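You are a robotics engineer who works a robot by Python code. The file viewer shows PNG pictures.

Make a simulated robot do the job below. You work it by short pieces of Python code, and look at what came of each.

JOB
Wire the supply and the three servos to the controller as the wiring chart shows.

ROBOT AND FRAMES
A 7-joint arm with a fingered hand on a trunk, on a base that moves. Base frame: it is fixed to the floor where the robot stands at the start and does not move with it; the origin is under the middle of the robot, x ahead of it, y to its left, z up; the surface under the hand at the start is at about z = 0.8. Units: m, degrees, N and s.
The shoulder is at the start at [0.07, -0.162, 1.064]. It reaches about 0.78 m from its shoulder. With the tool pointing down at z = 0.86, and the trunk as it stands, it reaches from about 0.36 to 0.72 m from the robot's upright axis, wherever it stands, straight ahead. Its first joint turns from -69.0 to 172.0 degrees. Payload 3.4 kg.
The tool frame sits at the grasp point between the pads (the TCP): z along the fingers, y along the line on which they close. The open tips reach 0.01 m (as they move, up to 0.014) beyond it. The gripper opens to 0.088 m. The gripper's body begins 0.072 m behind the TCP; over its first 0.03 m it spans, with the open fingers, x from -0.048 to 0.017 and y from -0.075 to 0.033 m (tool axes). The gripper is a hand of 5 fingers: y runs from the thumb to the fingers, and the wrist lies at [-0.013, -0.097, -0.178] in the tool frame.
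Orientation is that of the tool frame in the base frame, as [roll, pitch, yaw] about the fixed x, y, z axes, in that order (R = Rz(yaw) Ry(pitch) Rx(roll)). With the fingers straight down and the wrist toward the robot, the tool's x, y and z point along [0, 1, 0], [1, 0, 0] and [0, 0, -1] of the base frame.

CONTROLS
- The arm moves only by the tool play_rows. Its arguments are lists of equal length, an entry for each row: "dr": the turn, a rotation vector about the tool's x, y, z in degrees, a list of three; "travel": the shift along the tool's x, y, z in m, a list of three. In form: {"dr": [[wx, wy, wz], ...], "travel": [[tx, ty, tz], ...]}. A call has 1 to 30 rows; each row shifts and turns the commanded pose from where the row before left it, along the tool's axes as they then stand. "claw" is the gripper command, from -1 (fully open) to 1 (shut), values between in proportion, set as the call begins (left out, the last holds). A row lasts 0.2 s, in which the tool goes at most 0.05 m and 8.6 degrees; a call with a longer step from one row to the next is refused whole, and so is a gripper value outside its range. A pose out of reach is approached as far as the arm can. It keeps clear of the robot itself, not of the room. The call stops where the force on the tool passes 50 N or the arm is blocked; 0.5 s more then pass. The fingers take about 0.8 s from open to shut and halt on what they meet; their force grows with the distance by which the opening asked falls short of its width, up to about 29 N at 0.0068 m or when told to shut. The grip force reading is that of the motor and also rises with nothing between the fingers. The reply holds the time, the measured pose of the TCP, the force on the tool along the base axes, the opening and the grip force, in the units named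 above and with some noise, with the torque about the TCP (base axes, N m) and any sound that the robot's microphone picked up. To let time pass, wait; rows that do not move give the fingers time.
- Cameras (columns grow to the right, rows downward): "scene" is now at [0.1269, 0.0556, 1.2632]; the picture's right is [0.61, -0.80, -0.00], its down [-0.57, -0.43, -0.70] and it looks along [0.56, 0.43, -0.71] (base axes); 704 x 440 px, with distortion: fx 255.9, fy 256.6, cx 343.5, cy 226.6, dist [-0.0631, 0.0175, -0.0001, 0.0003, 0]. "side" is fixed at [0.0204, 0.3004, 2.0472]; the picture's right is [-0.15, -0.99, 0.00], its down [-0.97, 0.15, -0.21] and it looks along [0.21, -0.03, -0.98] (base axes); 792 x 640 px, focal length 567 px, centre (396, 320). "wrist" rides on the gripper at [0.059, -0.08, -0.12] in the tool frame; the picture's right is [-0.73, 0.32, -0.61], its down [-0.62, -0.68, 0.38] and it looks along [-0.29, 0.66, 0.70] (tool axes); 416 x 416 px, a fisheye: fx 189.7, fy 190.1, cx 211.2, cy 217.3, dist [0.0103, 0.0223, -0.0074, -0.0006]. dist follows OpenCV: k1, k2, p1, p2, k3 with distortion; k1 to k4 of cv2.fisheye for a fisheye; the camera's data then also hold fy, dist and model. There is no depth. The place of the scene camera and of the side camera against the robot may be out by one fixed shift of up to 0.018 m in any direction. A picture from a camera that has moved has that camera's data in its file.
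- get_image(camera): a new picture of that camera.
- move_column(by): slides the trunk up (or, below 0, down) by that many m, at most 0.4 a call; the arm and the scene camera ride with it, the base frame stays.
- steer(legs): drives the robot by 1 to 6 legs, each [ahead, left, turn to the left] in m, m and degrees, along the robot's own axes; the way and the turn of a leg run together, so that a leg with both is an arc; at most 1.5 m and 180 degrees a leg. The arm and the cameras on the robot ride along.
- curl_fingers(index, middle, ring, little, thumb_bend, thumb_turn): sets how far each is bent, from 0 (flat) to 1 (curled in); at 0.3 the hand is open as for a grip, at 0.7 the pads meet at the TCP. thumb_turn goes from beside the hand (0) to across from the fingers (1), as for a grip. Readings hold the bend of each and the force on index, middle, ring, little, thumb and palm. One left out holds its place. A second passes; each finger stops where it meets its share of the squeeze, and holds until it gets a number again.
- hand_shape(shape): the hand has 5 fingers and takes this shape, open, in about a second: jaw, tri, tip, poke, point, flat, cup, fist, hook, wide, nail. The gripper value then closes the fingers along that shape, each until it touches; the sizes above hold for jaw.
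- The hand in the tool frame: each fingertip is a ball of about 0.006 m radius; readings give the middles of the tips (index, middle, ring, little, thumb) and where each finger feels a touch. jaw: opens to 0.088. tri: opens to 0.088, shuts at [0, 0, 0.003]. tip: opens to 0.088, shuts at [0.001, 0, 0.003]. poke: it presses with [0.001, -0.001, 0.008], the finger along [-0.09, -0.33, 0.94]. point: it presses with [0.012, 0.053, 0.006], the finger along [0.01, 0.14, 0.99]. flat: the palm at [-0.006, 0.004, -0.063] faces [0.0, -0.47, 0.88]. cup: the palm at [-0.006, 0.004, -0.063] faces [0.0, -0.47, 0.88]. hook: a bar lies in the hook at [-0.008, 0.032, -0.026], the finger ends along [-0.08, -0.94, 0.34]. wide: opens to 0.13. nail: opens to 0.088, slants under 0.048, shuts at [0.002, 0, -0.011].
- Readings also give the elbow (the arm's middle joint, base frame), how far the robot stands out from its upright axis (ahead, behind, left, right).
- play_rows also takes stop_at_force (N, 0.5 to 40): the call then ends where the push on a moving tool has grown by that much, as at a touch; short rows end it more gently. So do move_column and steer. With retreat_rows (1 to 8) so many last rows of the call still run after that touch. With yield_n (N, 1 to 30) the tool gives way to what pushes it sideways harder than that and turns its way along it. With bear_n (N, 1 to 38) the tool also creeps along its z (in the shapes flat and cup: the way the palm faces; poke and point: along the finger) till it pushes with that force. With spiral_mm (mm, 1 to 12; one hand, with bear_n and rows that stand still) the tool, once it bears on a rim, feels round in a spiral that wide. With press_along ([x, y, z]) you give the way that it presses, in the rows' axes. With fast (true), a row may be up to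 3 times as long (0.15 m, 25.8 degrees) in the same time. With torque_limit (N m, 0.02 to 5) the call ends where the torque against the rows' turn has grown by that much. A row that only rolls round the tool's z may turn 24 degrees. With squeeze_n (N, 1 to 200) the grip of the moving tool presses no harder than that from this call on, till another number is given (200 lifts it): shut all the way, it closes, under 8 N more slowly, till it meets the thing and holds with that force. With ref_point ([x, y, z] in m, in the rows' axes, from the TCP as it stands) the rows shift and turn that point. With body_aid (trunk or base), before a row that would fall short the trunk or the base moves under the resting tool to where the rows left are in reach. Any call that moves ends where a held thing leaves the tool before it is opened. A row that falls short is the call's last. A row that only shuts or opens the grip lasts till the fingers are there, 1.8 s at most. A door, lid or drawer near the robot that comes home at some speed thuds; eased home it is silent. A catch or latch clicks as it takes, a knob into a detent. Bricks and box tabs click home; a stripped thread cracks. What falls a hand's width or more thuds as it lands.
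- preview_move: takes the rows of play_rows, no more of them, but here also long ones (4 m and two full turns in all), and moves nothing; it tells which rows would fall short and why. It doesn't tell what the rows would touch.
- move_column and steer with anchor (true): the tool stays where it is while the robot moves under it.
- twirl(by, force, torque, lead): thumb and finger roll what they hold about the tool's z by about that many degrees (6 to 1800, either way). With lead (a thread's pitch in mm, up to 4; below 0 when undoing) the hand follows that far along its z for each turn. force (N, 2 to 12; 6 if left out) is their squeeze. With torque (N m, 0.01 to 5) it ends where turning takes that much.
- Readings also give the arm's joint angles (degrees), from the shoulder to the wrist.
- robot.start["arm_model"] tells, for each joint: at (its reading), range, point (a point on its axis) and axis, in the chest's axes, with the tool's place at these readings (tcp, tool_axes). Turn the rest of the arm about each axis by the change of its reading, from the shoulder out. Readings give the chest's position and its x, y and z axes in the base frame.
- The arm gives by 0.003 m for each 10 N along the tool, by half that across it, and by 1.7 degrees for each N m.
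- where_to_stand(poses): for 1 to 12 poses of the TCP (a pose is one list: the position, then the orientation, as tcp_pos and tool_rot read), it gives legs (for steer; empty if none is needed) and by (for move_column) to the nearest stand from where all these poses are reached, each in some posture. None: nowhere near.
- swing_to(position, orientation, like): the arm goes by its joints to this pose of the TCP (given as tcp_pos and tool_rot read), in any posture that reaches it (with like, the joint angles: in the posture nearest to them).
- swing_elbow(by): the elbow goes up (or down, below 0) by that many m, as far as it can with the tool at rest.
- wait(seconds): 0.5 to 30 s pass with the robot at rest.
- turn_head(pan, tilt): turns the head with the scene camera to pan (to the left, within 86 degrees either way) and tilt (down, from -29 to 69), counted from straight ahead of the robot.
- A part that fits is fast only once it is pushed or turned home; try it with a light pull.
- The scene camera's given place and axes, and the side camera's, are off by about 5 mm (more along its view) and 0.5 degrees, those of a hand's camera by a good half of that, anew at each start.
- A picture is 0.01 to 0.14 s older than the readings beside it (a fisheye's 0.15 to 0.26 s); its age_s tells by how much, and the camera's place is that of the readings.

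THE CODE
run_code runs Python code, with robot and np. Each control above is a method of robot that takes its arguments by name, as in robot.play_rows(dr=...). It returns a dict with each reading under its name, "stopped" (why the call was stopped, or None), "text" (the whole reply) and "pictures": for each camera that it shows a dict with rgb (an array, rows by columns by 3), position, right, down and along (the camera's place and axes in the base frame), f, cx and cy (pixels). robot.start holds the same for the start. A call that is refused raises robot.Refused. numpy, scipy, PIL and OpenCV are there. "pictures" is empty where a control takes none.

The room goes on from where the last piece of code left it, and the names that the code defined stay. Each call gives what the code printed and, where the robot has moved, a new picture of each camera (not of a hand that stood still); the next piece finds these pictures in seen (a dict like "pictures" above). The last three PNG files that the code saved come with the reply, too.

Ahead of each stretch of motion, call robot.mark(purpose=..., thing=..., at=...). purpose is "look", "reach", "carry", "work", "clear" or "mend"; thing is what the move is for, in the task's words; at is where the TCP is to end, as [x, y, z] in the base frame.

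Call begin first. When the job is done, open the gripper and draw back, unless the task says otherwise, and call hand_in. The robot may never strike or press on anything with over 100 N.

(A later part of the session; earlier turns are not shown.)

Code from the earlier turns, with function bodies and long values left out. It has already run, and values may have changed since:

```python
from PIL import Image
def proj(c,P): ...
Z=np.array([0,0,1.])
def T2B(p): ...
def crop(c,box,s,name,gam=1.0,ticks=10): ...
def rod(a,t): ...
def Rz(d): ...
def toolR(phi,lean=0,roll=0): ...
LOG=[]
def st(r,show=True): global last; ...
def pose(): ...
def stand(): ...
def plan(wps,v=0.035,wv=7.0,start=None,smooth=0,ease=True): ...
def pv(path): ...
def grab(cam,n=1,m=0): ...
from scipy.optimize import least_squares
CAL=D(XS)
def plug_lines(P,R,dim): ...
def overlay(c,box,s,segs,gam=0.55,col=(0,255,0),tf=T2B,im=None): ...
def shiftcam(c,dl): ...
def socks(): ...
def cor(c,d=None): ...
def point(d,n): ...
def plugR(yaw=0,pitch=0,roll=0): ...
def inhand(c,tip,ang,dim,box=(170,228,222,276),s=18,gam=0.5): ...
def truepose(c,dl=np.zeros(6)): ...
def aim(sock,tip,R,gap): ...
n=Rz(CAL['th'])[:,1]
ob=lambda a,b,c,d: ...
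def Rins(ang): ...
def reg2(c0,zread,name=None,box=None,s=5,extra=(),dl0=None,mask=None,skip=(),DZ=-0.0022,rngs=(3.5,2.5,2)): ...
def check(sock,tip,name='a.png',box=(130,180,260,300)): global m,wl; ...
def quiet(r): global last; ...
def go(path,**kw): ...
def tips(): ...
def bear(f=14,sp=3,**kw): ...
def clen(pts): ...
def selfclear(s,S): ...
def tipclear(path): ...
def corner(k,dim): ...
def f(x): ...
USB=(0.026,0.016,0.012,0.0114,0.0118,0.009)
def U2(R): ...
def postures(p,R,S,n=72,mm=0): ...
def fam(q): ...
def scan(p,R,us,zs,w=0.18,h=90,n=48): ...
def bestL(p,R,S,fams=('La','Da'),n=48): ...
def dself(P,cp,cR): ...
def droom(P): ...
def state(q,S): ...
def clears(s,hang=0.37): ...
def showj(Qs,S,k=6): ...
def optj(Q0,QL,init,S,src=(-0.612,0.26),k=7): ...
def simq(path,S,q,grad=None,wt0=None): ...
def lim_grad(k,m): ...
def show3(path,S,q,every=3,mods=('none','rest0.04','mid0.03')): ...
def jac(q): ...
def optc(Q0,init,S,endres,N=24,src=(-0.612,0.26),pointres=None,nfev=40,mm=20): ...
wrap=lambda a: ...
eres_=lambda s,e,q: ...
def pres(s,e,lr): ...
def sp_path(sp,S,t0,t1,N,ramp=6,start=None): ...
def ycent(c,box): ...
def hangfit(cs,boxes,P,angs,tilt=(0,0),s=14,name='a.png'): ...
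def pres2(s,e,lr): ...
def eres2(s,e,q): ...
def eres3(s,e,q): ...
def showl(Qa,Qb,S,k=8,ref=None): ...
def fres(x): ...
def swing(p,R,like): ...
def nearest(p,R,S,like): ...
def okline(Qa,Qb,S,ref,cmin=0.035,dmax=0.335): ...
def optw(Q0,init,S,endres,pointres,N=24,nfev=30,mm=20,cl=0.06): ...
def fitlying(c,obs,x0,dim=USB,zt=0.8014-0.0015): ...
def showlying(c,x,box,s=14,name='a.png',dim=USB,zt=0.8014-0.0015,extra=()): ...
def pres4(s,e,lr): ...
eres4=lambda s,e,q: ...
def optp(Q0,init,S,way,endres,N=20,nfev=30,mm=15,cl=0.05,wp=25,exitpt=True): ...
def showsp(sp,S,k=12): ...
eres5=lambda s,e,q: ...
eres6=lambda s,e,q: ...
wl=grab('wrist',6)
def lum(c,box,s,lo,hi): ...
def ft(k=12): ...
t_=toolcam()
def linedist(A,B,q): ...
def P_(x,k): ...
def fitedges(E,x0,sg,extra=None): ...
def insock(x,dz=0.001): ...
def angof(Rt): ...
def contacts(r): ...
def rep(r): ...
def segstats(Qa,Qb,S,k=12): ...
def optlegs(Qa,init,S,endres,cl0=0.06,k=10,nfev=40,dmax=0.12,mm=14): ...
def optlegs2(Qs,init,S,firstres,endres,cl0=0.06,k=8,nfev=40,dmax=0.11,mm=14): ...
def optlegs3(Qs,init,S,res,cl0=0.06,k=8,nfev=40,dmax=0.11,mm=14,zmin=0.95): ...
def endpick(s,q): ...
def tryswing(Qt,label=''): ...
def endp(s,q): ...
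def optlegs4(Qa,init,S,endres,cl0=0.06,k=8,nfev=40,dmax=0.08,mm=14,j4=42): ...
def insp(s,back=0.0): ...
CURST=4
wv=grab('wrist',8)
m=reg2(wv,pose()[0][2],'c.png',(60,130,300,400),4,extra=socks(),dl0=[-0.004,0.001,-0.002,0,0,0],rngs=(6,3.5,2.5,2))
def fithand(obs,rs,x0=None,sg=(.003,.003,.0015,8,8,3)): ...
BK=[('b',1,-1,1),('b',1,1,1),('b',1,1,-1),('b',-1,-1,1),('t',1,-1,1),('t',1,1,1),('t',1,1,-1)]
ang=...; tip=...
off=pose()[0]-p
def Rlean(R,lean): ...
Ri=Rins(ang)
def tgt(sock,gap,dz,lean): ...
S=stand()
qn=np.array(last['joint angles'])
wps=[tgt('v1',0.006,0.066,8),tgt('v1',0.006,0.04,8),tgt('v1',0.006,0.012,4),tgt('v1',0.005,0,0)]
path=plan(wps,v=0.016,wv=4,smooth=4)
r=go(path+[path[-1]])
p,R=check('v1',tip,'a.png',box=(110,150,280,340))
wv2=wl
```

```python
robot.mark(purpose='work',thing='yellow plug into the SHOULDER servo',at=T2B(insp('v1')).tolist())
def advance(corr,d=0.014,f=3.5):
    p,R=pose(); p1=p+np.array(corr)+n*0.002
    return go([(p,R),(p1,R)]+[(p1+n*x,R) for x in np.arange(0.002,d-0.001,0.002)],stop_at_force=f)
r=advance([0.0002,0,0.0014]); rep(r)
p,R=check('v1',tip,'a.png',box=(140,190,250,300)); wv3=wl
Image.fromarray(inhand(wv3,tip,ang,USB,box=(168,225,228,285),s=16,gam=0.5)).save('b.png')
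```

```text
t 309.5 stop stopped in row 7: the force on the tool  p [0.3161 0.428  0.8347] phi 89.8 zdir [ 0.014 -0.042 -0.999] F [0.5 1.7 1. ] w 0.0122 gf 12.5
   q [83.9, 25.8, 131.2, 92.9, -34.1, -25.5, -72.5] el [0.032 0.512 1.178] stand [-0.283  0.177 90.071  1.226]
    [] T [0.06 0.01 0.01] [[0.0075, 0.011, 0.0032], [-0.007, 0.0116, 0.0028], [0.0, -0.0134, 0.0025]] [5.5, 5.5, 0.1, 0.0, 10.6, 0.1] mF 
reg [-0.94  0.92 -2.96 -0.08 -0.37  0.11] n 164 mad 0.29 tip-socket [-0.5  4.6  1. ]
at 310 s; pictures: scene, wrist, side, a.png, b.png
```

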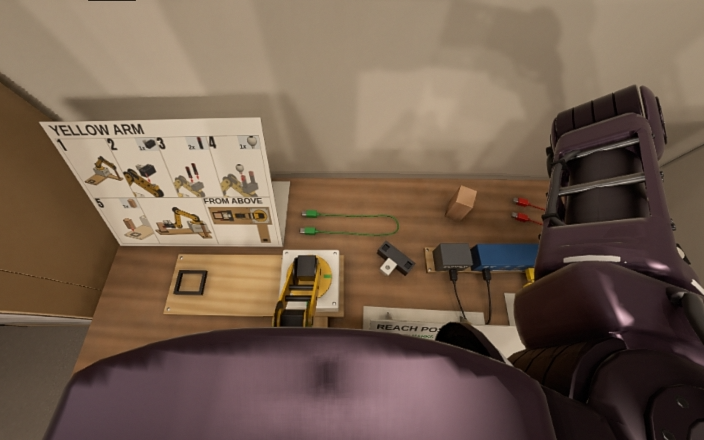

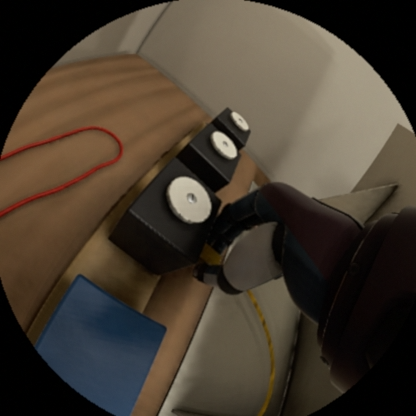

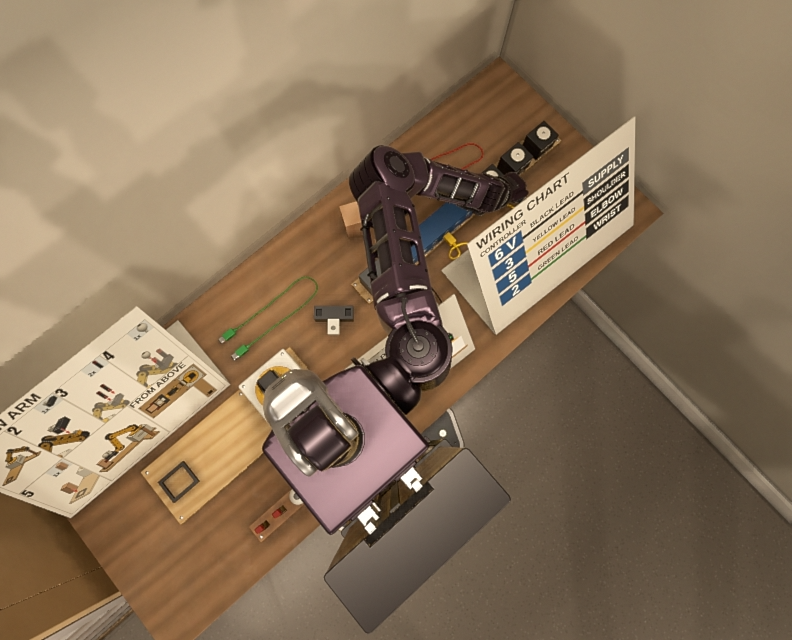

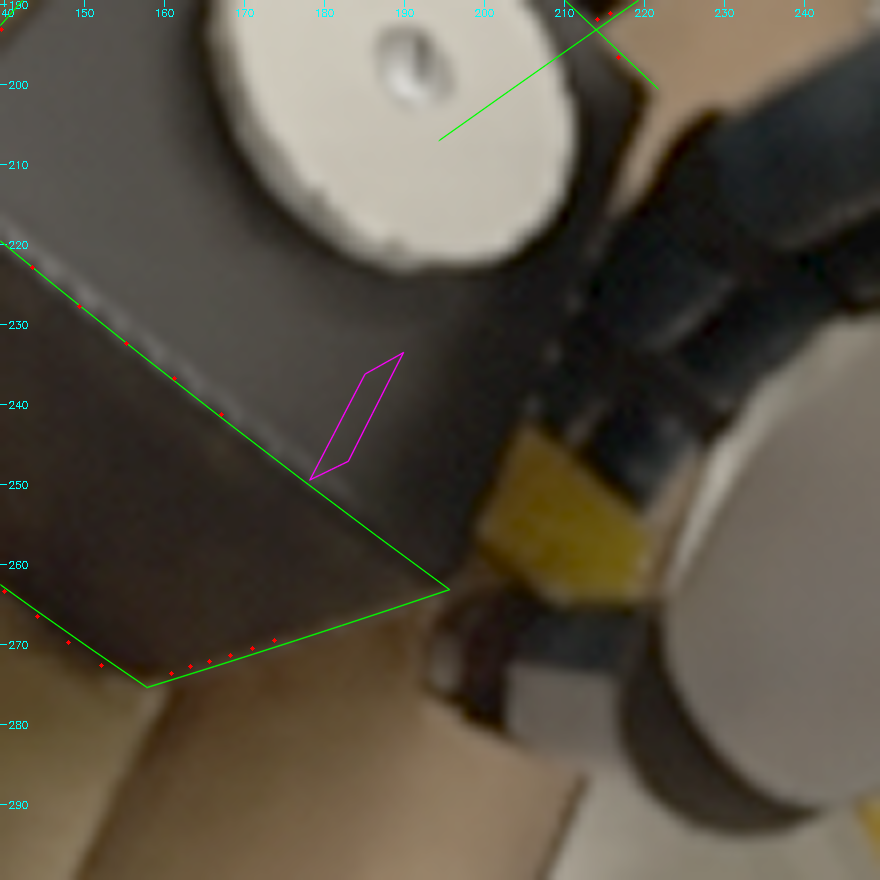

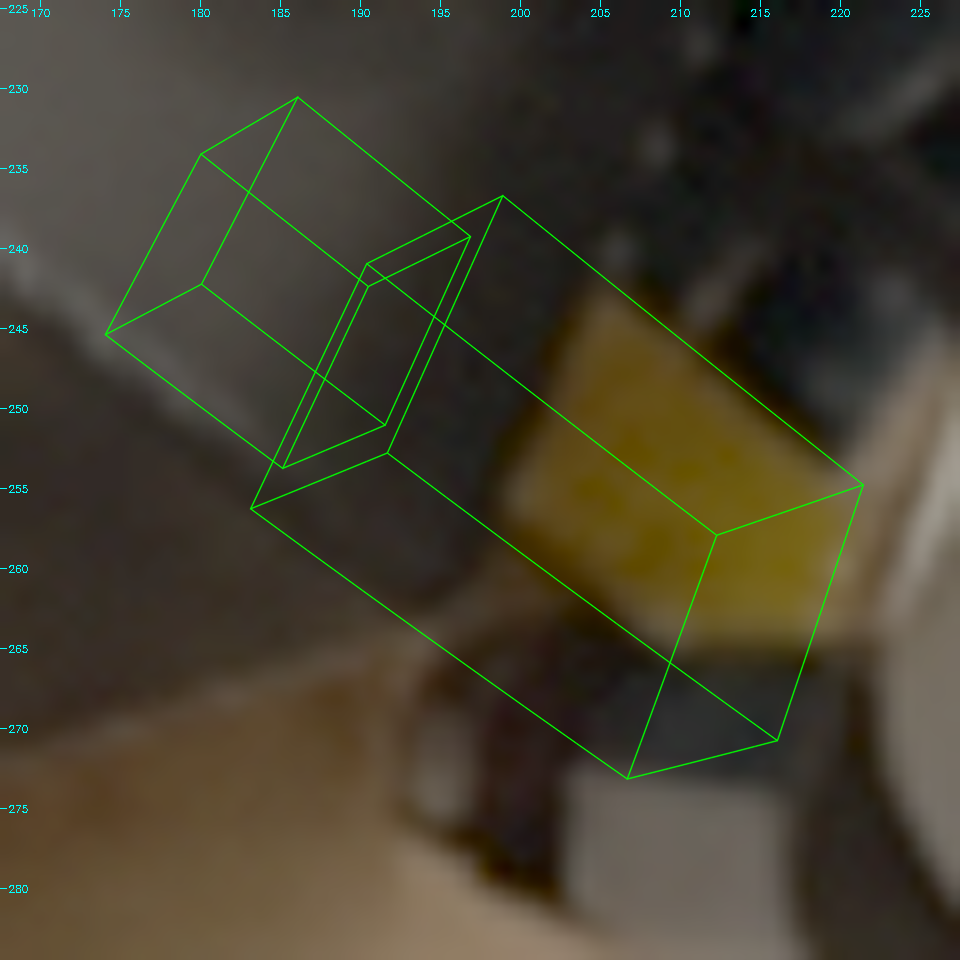

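```python
r=bear(18,0,k=8,squeeze_n=24); rep(r)
p,R=check('v1',tip,'a.png',box=(140,190,250,300)); wv4=wl
Image.fromarray(inhand(wv4,tip,ang,USB,box=(168,225,228,285),s=16,gam=0.5)).save('b.png')
```

```text
t 311.3 stop  p [0.3156 0.4366 0.8362] phi 88.8 zdir [ 0.013 -0.046 -0.999] F [ -0.2 -17.4  -0.9] w 0.0095 gf 24.1
   q [85.2, 25.8, 132.2, 91.0, -36.0, -21.5, -71.0] el [0.03  0.51  1.183] stand [-0.283  0.173 90.025  1.226]
    None [] ['mean force: [-8.9, -5.86, 0.22]'] [-0.5  8.6  1.5] [0.12, -0.19, -0.21]
   tips [0.0067, 0.0092, 0.0017] [-0.0019, -0.0134, 0.0019] touch [[0.0068, 0.0065, 0.0022], [-0.0105, 0.0072, 0.0027], None, None, [-0.0016, -0.0091, 0.0017]] [20.2, 12.5, 0.0, 0.0, 23.4, 0.1]
    [] T [ 0.22 -0.   -0.21] [[0.0067, 0.0092, 0.0017], [-0.0103, 0.0089, 0.0027], [-0.0019, -0.0134, 0.0019]] [20.2, 12.5, 0.0, 0.0, 23.4, 0.1] mF [  0.2 -10.7   0.2]
reg [-2.22  0.03 -2.51 -0.06 -0.38  0.13] n 108 mad 0.26 tip-socket [ 1.  11.4  1.8]
at 311 s; pictures: scene, wrist, side, a.png, b.png
```

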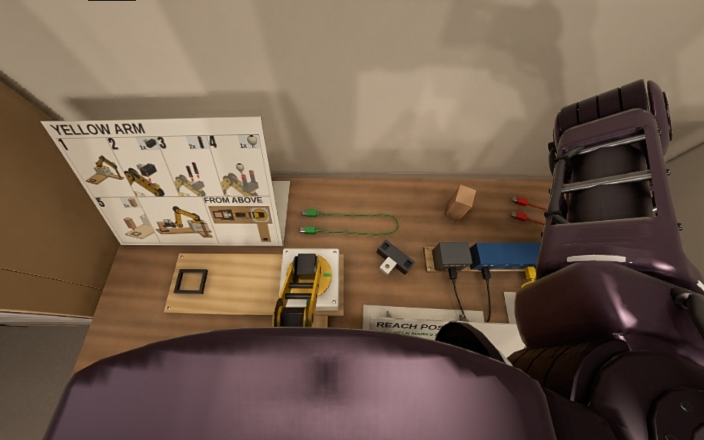

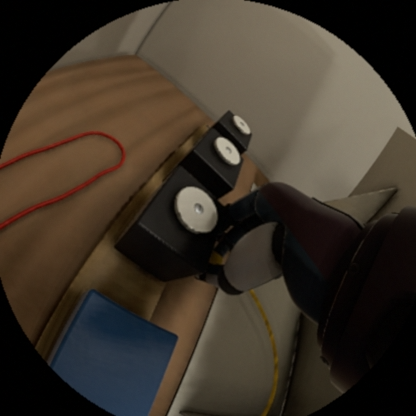

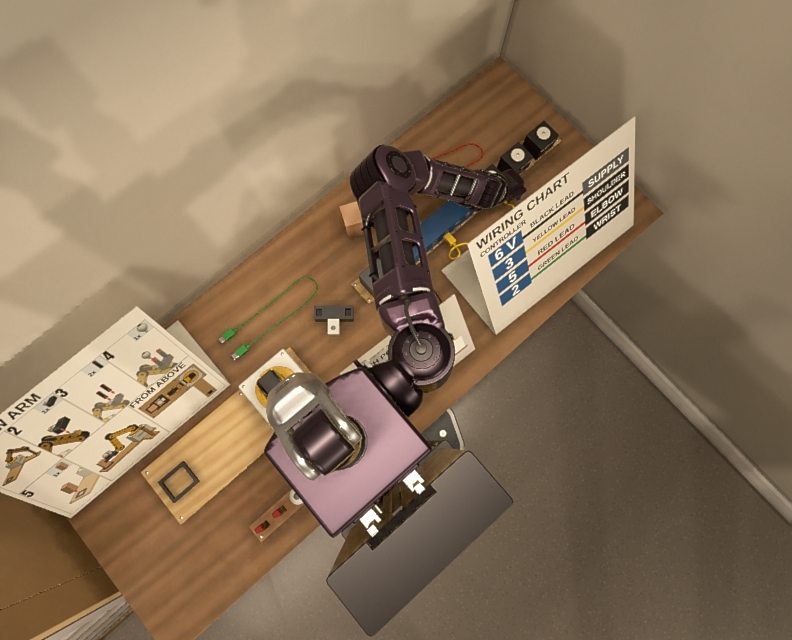

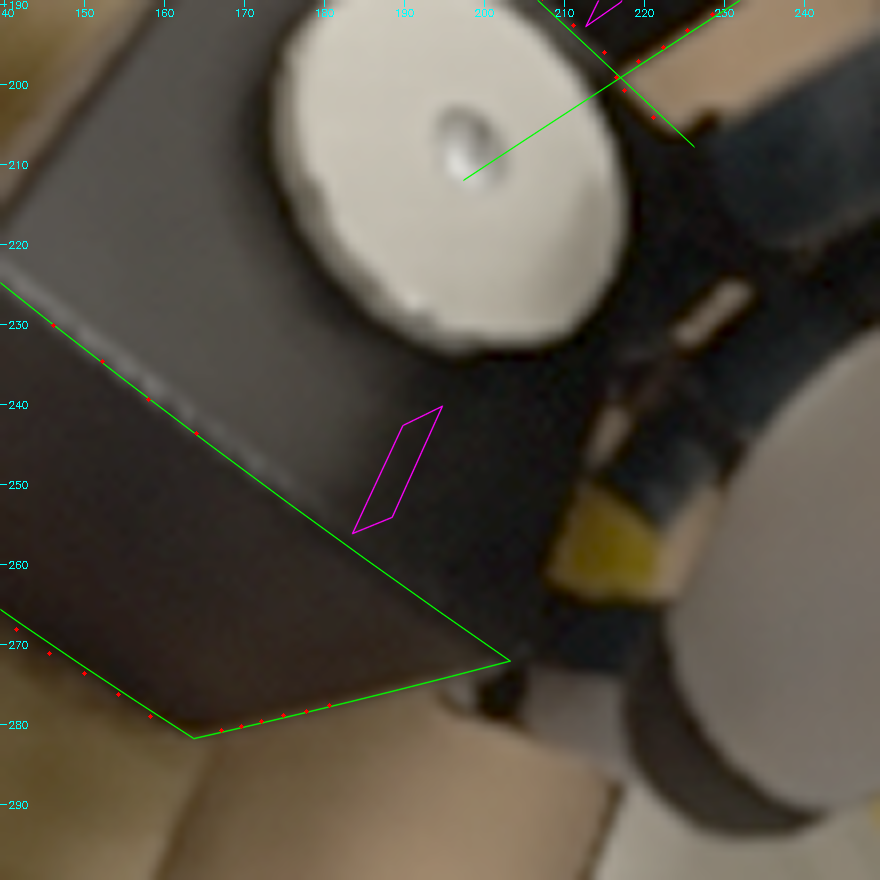

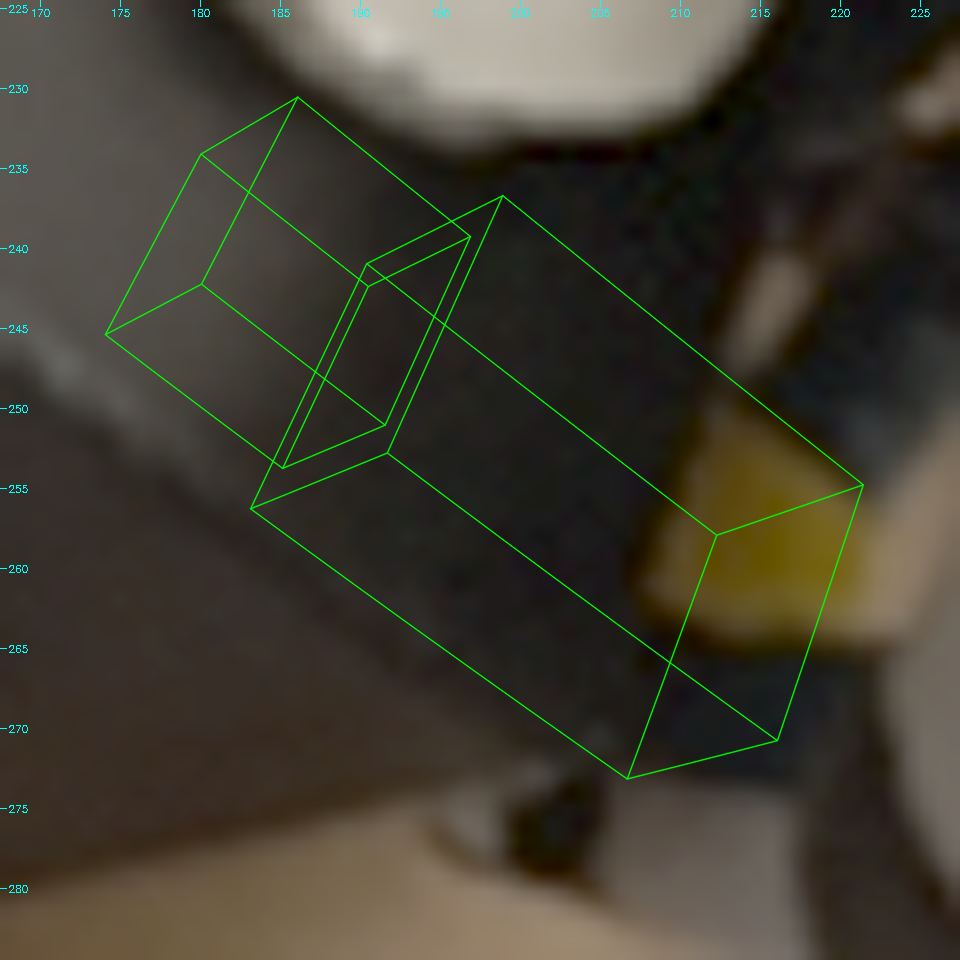

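```python
pre=pose()[0]; pa=(pose()[1].T@n).round(4).tolist()
dr=[[0,1.1,0]]*4+[[0,0,0]]*3
r=robot.play_rows(dr=dr,travel=[[0,0,0]]*len(dr),bear_n=17,press_along=pa,ref_point=[0.0,0,0.003]); quiet(r); rep(r)
print(((pose()[0]-pre)*1000).round(1))
p,R=check('v1',tip,'a.png',box=(140,190,250,300)); wv5=wl
Image.fromarray(inhand(wv5,tip,ang,USB,box=(168,225,228,285),s=16,gam=0.5)).save('b.png')
```

```text
t 312.9 stop  p [0.3168 0.4369 0.8367] phi 89.0 zdir [ 0.016  0.029 -0.999] F [  0.5 -16.8  -1.1] w 0.0088 gf 24.1
   q [83.8, 25.8, 131.4, 92.4, -32.1, -27.5, -71.2] el [0.029 0.508 1.177] stand [-0.282  0.173 90.038  1.226]
    ['heard: snap'] T [ 0.05  0.04 -0.13] [[0.0071, 0.0093, 0.002], [-0.0075, 0.0094, 0.0034], [-0.0019, -0.0134, 0.0019]] [15.4, 13.2, 0.0, 0.0, 23.1, 0.0] mF [  0.8 -16.7  -0.6]
[1.2 0.3 0.5]
reg [-1.23 -0.17 -3.06  0.19 -0.02 -0.01] n 163 mad 0.26 tip-socket [ 0.5 13.7  4.2]
at 313 s; pictures: scene, wrist, side, a.png, b.png
```

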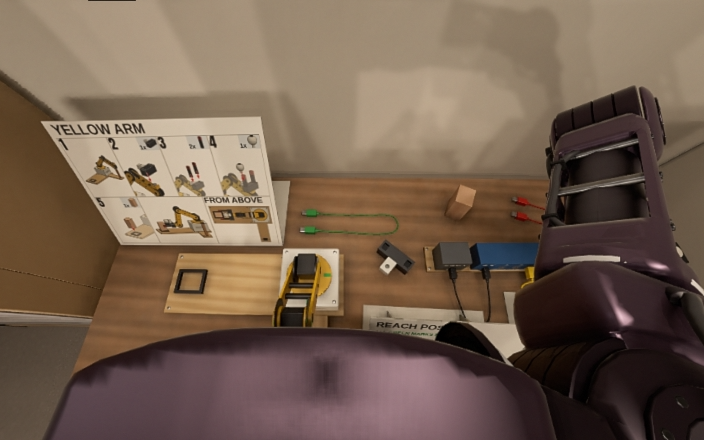

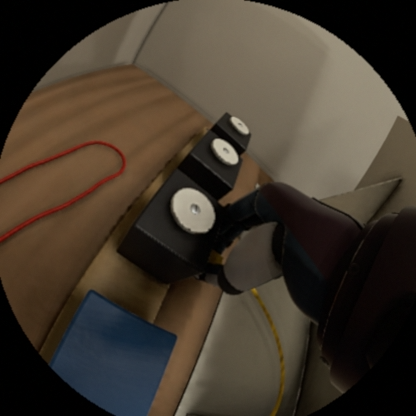

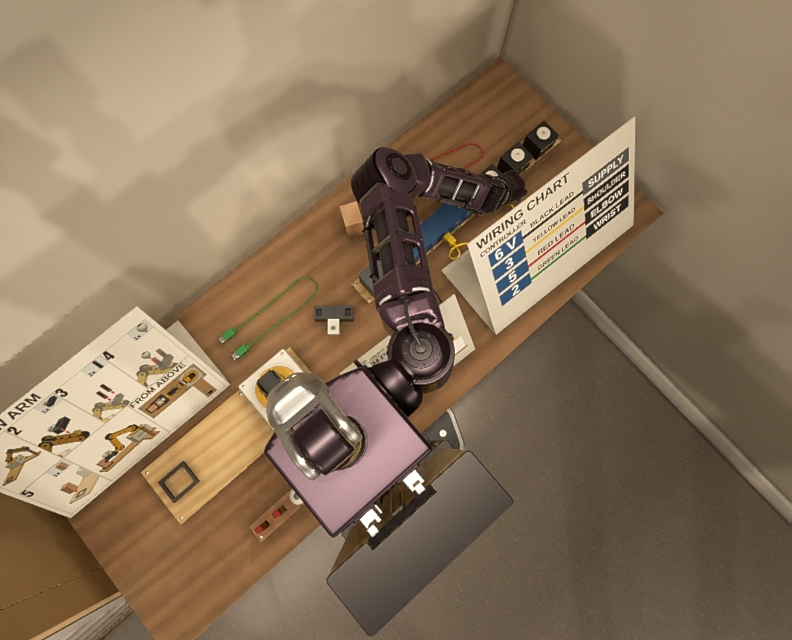

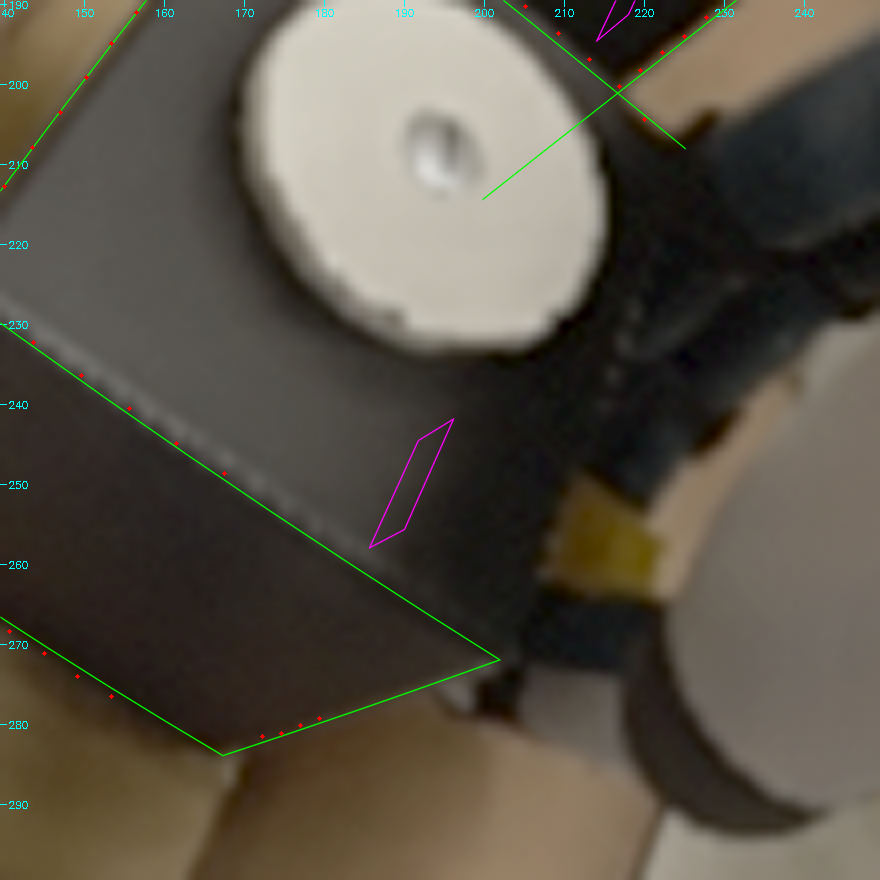

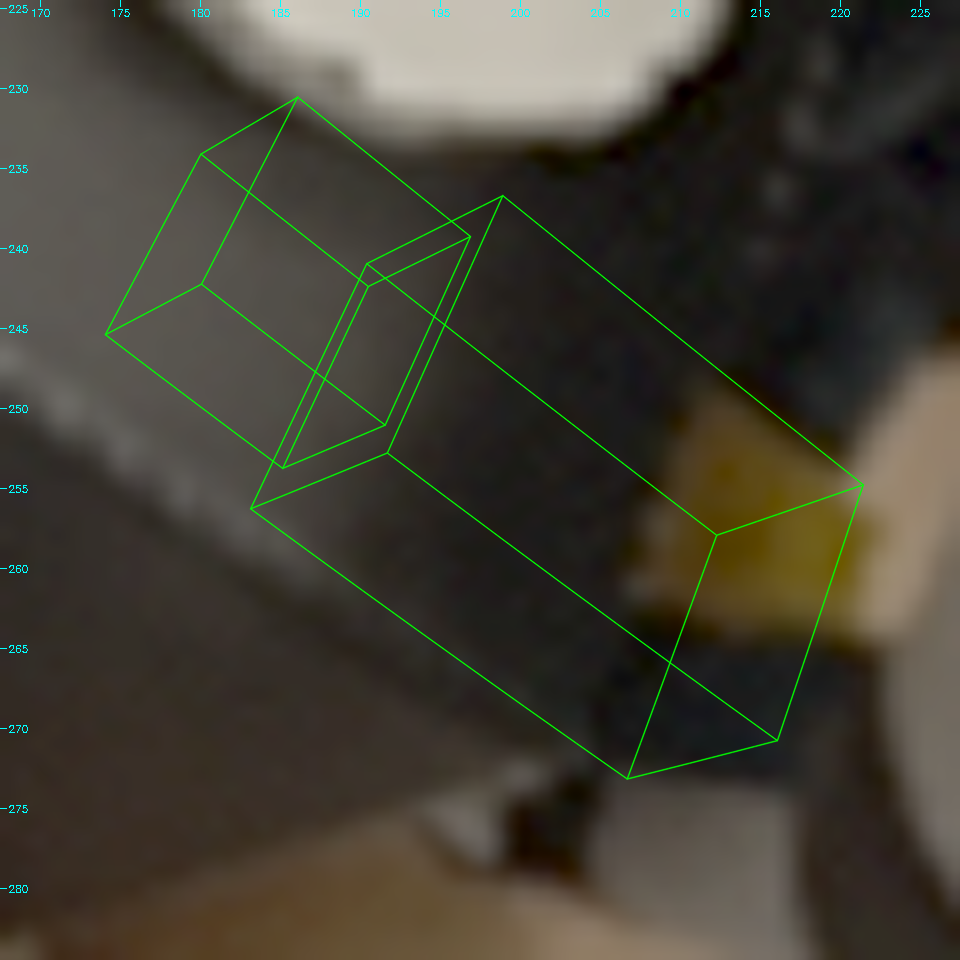

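```python
robot.mark(purpose='clear',thing='yellow plug in the SHOULDER servo',at=T2B(np.array([0.30,0.45,0.915])).tolist())
def release(claw=0.3,d=0.016):
    p,R=pose()
    return go([(p,R),(p-n*0.25*d,R),(p-n*0.6*d,R),(p-n*0.87*d,R),(p-n*d,R)],claw=claw)
r=release()
p,R=check('v1',tip,'a.png',box=(140,190,250,300)); wv6=wl
def flush(c,sock,name='b.png',box=(170,225,233,285),s=16):
    Pk=point(CAL,sock)-n*0.013
    Image.fromarray(overlay(shiftcam(cor(c),m['dl']),np.array(box),s,plug_lines(Pk,Rz(90+CAL['th']),USB))).save(name)
flush(wv6,'v1')
c=cor(wv); crop(wv,(0,225,70,315),12,'c.png',gam=0.8,ticks=5)
```

```text
t 314.2 stop  p [0.3148 0.4308 0.8361] phi 89.5 zdir [ 0.014  0.038 -0.999] F [-0.8  0.1 -0.3] w 0.0326 gf 0.0
   q [82.7, 25.9, 130.8, 93.8, -31.0, -30.8, -71.7] el [0.031 0.51  1.174] stand [-0.283  0.178 90.058  1.225]
reg [-1.75  0.81 -2.26  0.15 -0.18  0.03] n 171 mad 0.25 tip-socket [0.2 9.4 3.3]
at 314 s; pictures: scene, wrist, side, a.png, b.png, c.png
```

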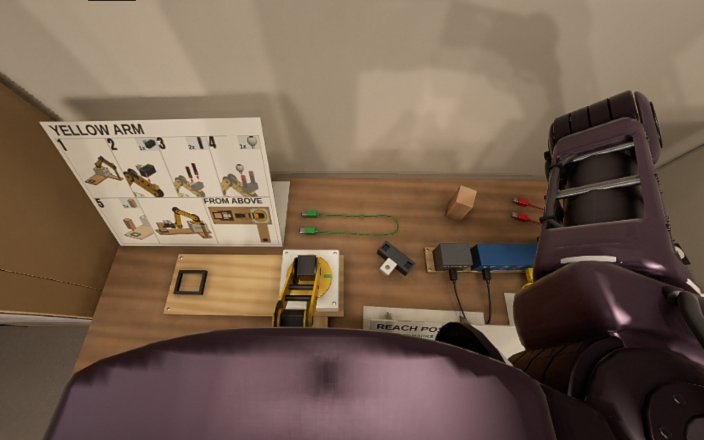

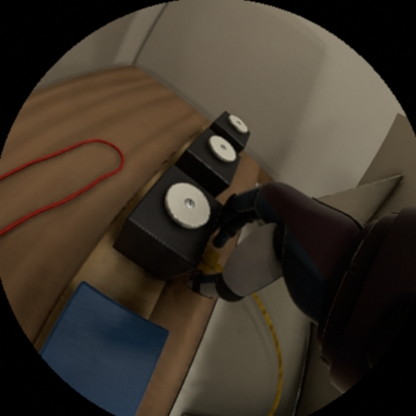

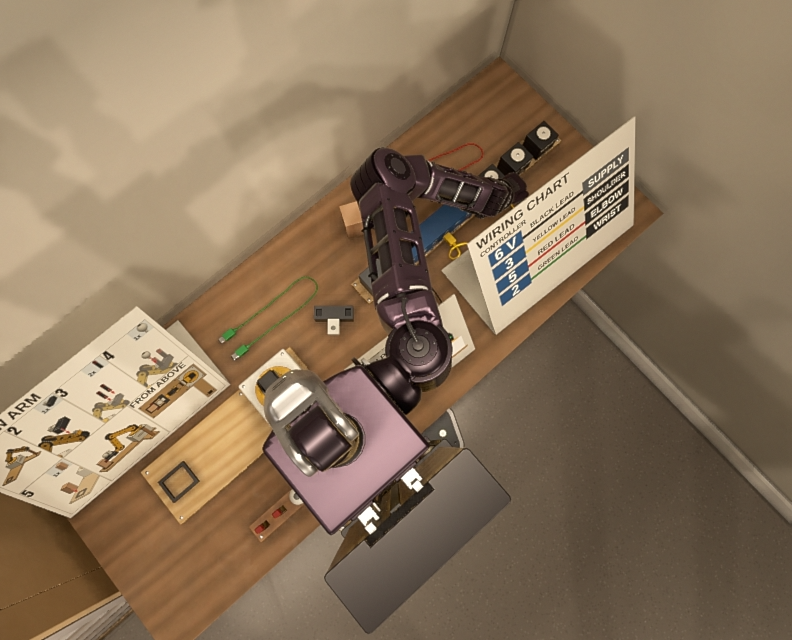

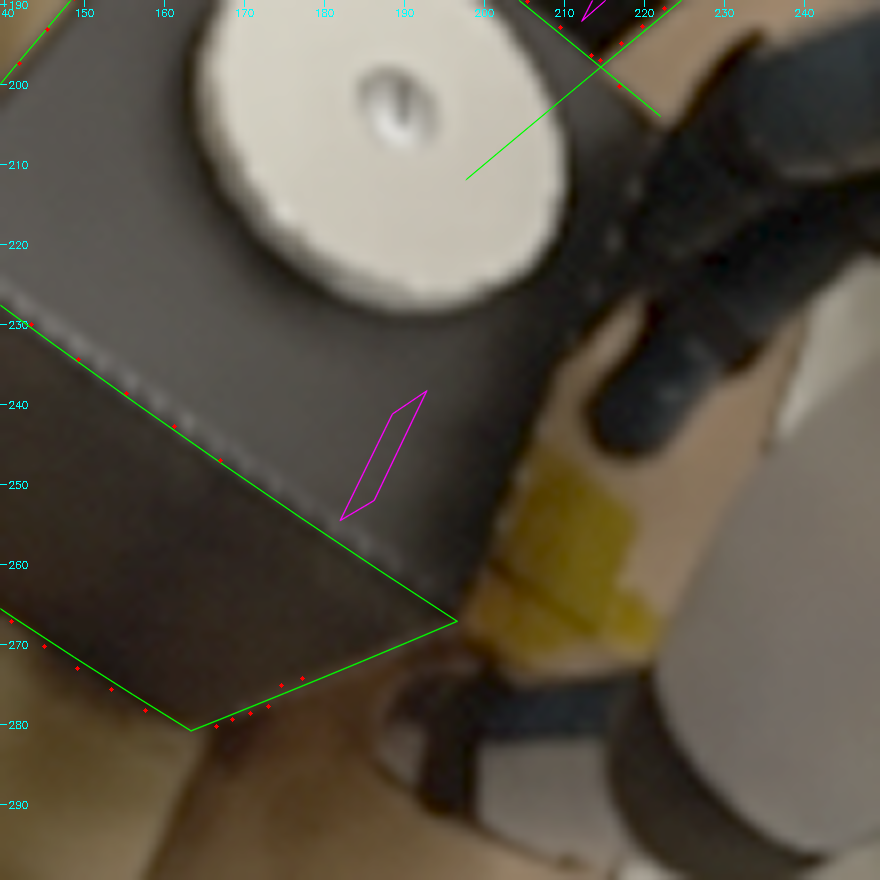

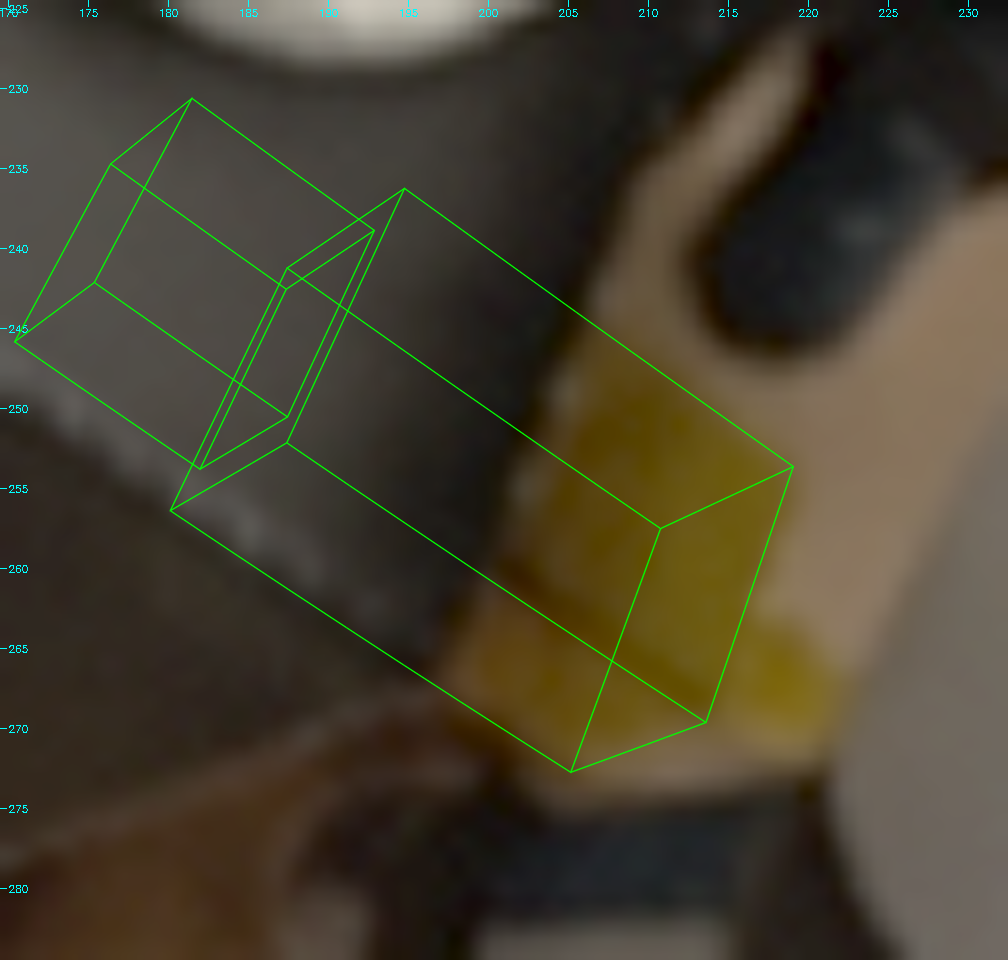

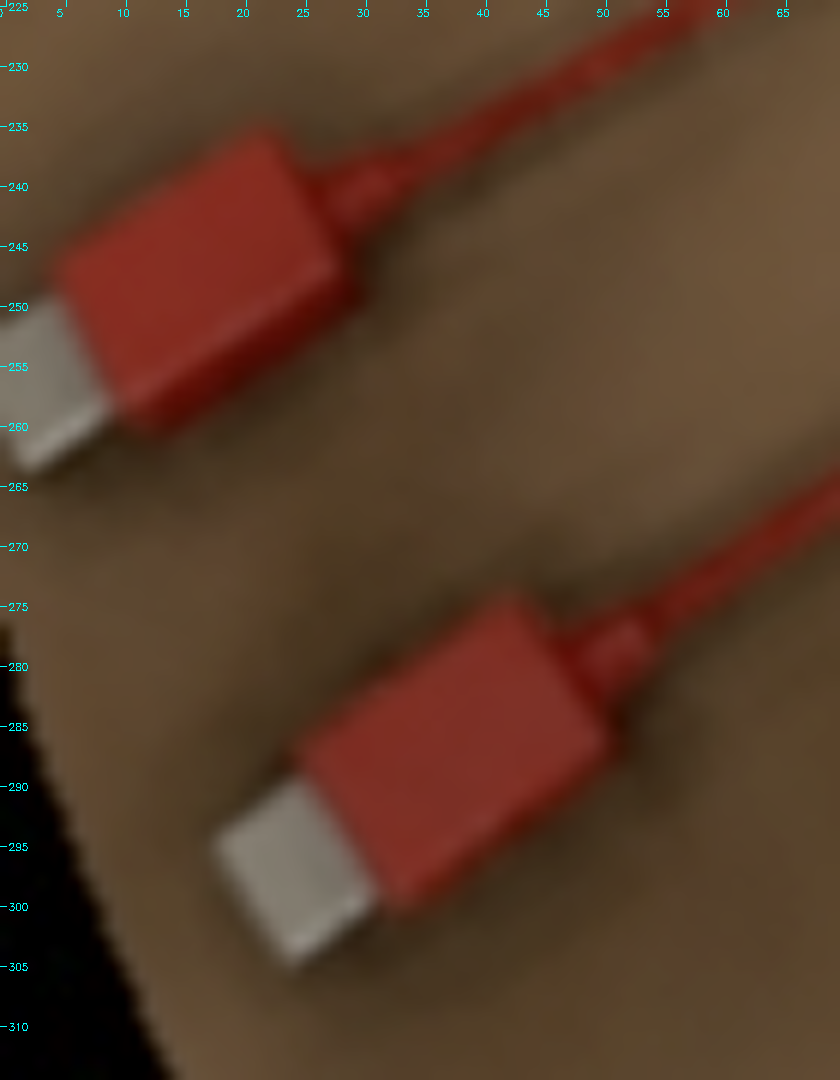

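```python
c=cor(wv); TK=[('b',1,-1,1),('b',1,1,1),('b',-1,-1,1),('b',-1,1,1)]
x1=fitlying(c,list(zip(TK,[(3.7,246.8),(9.5,259.3),(21.8,234.2),(28,246.5)])),[0.21,0.637,161],zt=0.8014)
x2=fitlying(c,list(zip(TK,[(23.7,287.5),(32,300.5),(42.5,273.3),(50.7,286.3)])),[0.2,0.59,161],zt=0.8014)
print(truepose(wv)[0])
S=stand(); qn=np.array(last['joint angles']); p0_,R0__=pose()
def dirv(a): return np.array([np.cos(np.radians(a)),np.sin(np.radians(a)),0])
Rg=toolR(x1[2],-3); pg=np.array([x1[0],x1[1],0.811])-0.0015*dirv(x1[2])
wps=[(p0_+Z*0.018-n*0.002,toolR(90,1)),(p0_+Z*0.05-n*0.001,toolR(90,5)),(np.array([0.305,0.46,0.915]),toolR(98,5)),(np.array([0.25,0.57,0.915]),toolR(135,0)),(pg+Z*0.06,Rg),(pg+Z*0.035,Rg)]
path=plan(wps,v=0.03,wv=7,smooth=7); show3(path,S,qn,every=1); pv(path)
```

```text
plug [  0.2122   0.6367 164.0886] res [-0.7 -0.2  0.   0.4  0.1 -0.2  0.5  0. ]
plug [  0.1972   0.5913 163.3006] res [-0.3 -0.3  0.1  0.3 -0.1 -0.1  0.3  0. ]
[0.2927 0.4871 0.9147]
none min room 0.027 self 0.161 lead 0.126 0.107 at [ 0  8 12  2] margin 17 at 0 err 0.000 end [  83.   18.  127.   76.  -47.  -59. -104.] [-0.01  0.53  1.17]
rest0.04 min room 0.027 self 0.133 lead 0.126 0.107 at [ 0 14 12  2] margin 0 at 13 err 0.000 end [ 50.   9.  84.  76. -13. -80. -68.] [-0.05  0.48  1.03]
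     0 [0.31 0.43 0.85] [ 84.  25. 129.  95. -37. -30. -68.] [0.03 0.51 1.18] [0.027 0.18  1.    1.   ]
     1 [0.31 0.43 0.88] [ 89.  24. 125.  97. -46. -27. -64.] [0.02 0.52 1.2 ] [0.029 0.18  0.128 0.107]
     2 [0.31 0.45 0.9 ] [ 91.  20. 121.  99. -51. -30. -63.] [0.01 0.53 1.22] [0.041 0.176 0.132 0.107]
     3 [0.3  0.47 0.91] [ 90.  17. 117. 101. -50. -36. -64.] [-0.01  0.54  1.21] [0.054 0.172 0.133 0.107]
     4 [0.29 0.49 0.91] [ 87.  14. 115. 101. -48. -42. -65.] [-0.03  0.54  1.2 ] [0.06  0.168 0.139 0.107]
     5 [0.28 0.51 0.91] [ 84.  11. 112. 101. -46. -49. -67.] [-0.04  0.54  1.18] [0.066 0.163 0.147 0.107]
     6 [0.27 0.52 0.91] [ 80.   9. 109. 101. -43. -55. -68.] [-0.05  0.54  1.17] [0.073 0.159 0.158 0.107]
     7 [0.26 0.54 0.91] [ 77.   7. 105. 100. -41. -61. -69.] [-0.06  0.54  1.15] [0.081 0.155 0.171 0.107]
     8 [0.25 0.56 0.91] [ 73.   6. 102.  98. -38. -66. -69.] [-0.06  0.54  1.13] [0.089 0.15  0.185 0.107]
     9 [0.24 0.58 0.91] [ 69.   5.  98.  96. -34. -71. -69.] [-0.07  0.53  1.11] [0.096 0.146 0.181 0.108]
     10 [0.24 0.59 0.9 ] [ 65.   5.  95.  93. -30. -75. -70.] [-0.07  0.52  1.09] [0.104 0.141 0.163 0.108]
     11 [0.23 0.61 0.89] [ 61.   6.  92.  89. -26. -79. -70.] [-0.06  0.51  1.08] [0.099 0.138 0.145 0.108]
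     12 [0.22 0.62 0.88] [ 58.   7.  90.  84. -23. -81. -71.] [-0.06  0.51  1.07] [0.083 0.137 0.126 0.108]
     13 [0.21 0.64 0.86] [ 54.   8.  86.  78. -17. -81. -71.] [-0.05  0.49  1.05] [0.069 0.135 1.    1.   ]
     14 [0.21 0.64 0.85] [ 50.   9.  84.  76. -13. -80. -68.] [-0.05  0.48  1.03] [0.069 0.133 1.    1.   ]
mid0.03 min room 0.027 self 0.151 lead 0.126 0.107 at [ 0 14 12  2] margin 9 at 13 err 0.000 end [ 68.  11. 108.  76. -33. -71. -89.] [-0.04  0.52  1.11]
every row is in reach
fingertips at the last pose, as now bent (base frame): [[0.672, 0.173, 0.842], [0.675, 0.16, 0.842], [0.654, 0.136, 0.892], [0.655, 0.127, 0.896], [0.632, 0.154, 0.843]]
at 314 s; pictures: scene, wrist, side
```

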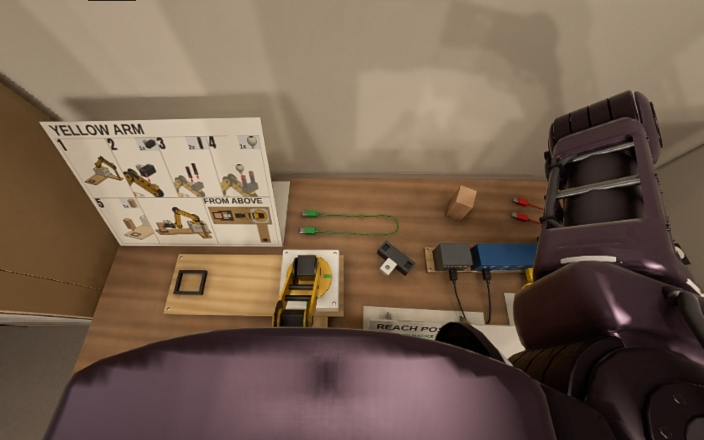

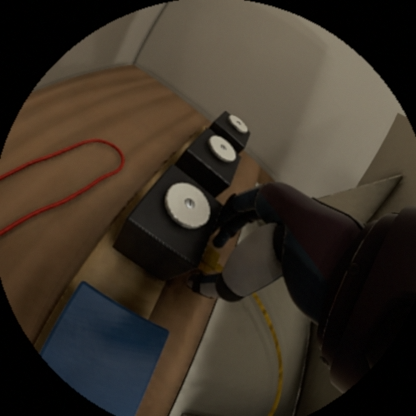

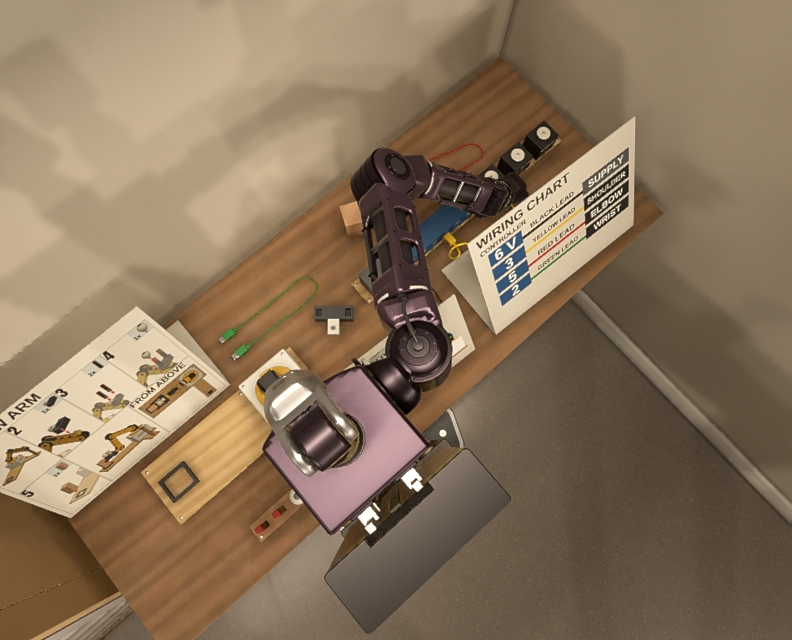

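```python
robot.mark(purpose='reach',thing='first red plug',at=T2B(pg).tolist())
r=go(path)
wr_=grab('wrist',6); wr_['st']=CURST; c=cor(wr_)
q_=proj(c,T2B(np.array([x1[0],x1[1],0.807])))[0]; bx=(int(q_[0])-30,int(q_[1])-28,int(q_[0])+26,int(q_[1])+24); print(bx)
showlying(c,x1,bx,s=18,zt=0.8014); crop(wr_,bx,18,'b.png',gam=0.7,ticks=5)
```

```text
t 317.8 stop  p [0.2136 0.6377 0.8458] phi 164.3 zdir [-0.052  0.009 -0.999] F [ 0.6 -0.4  0.4] w 0.032 gf 0.1
   q [82.8, 17.3, 126.0, 76.2, -47.2, -59.3, -103.2] el [-0.007  0.532  1.171] stand [-0.285  0.177 90.046  1.224]
(151, 237, 207, 289)
at 318 s; pictures: scene, wrist, side, a.png, b.png
```

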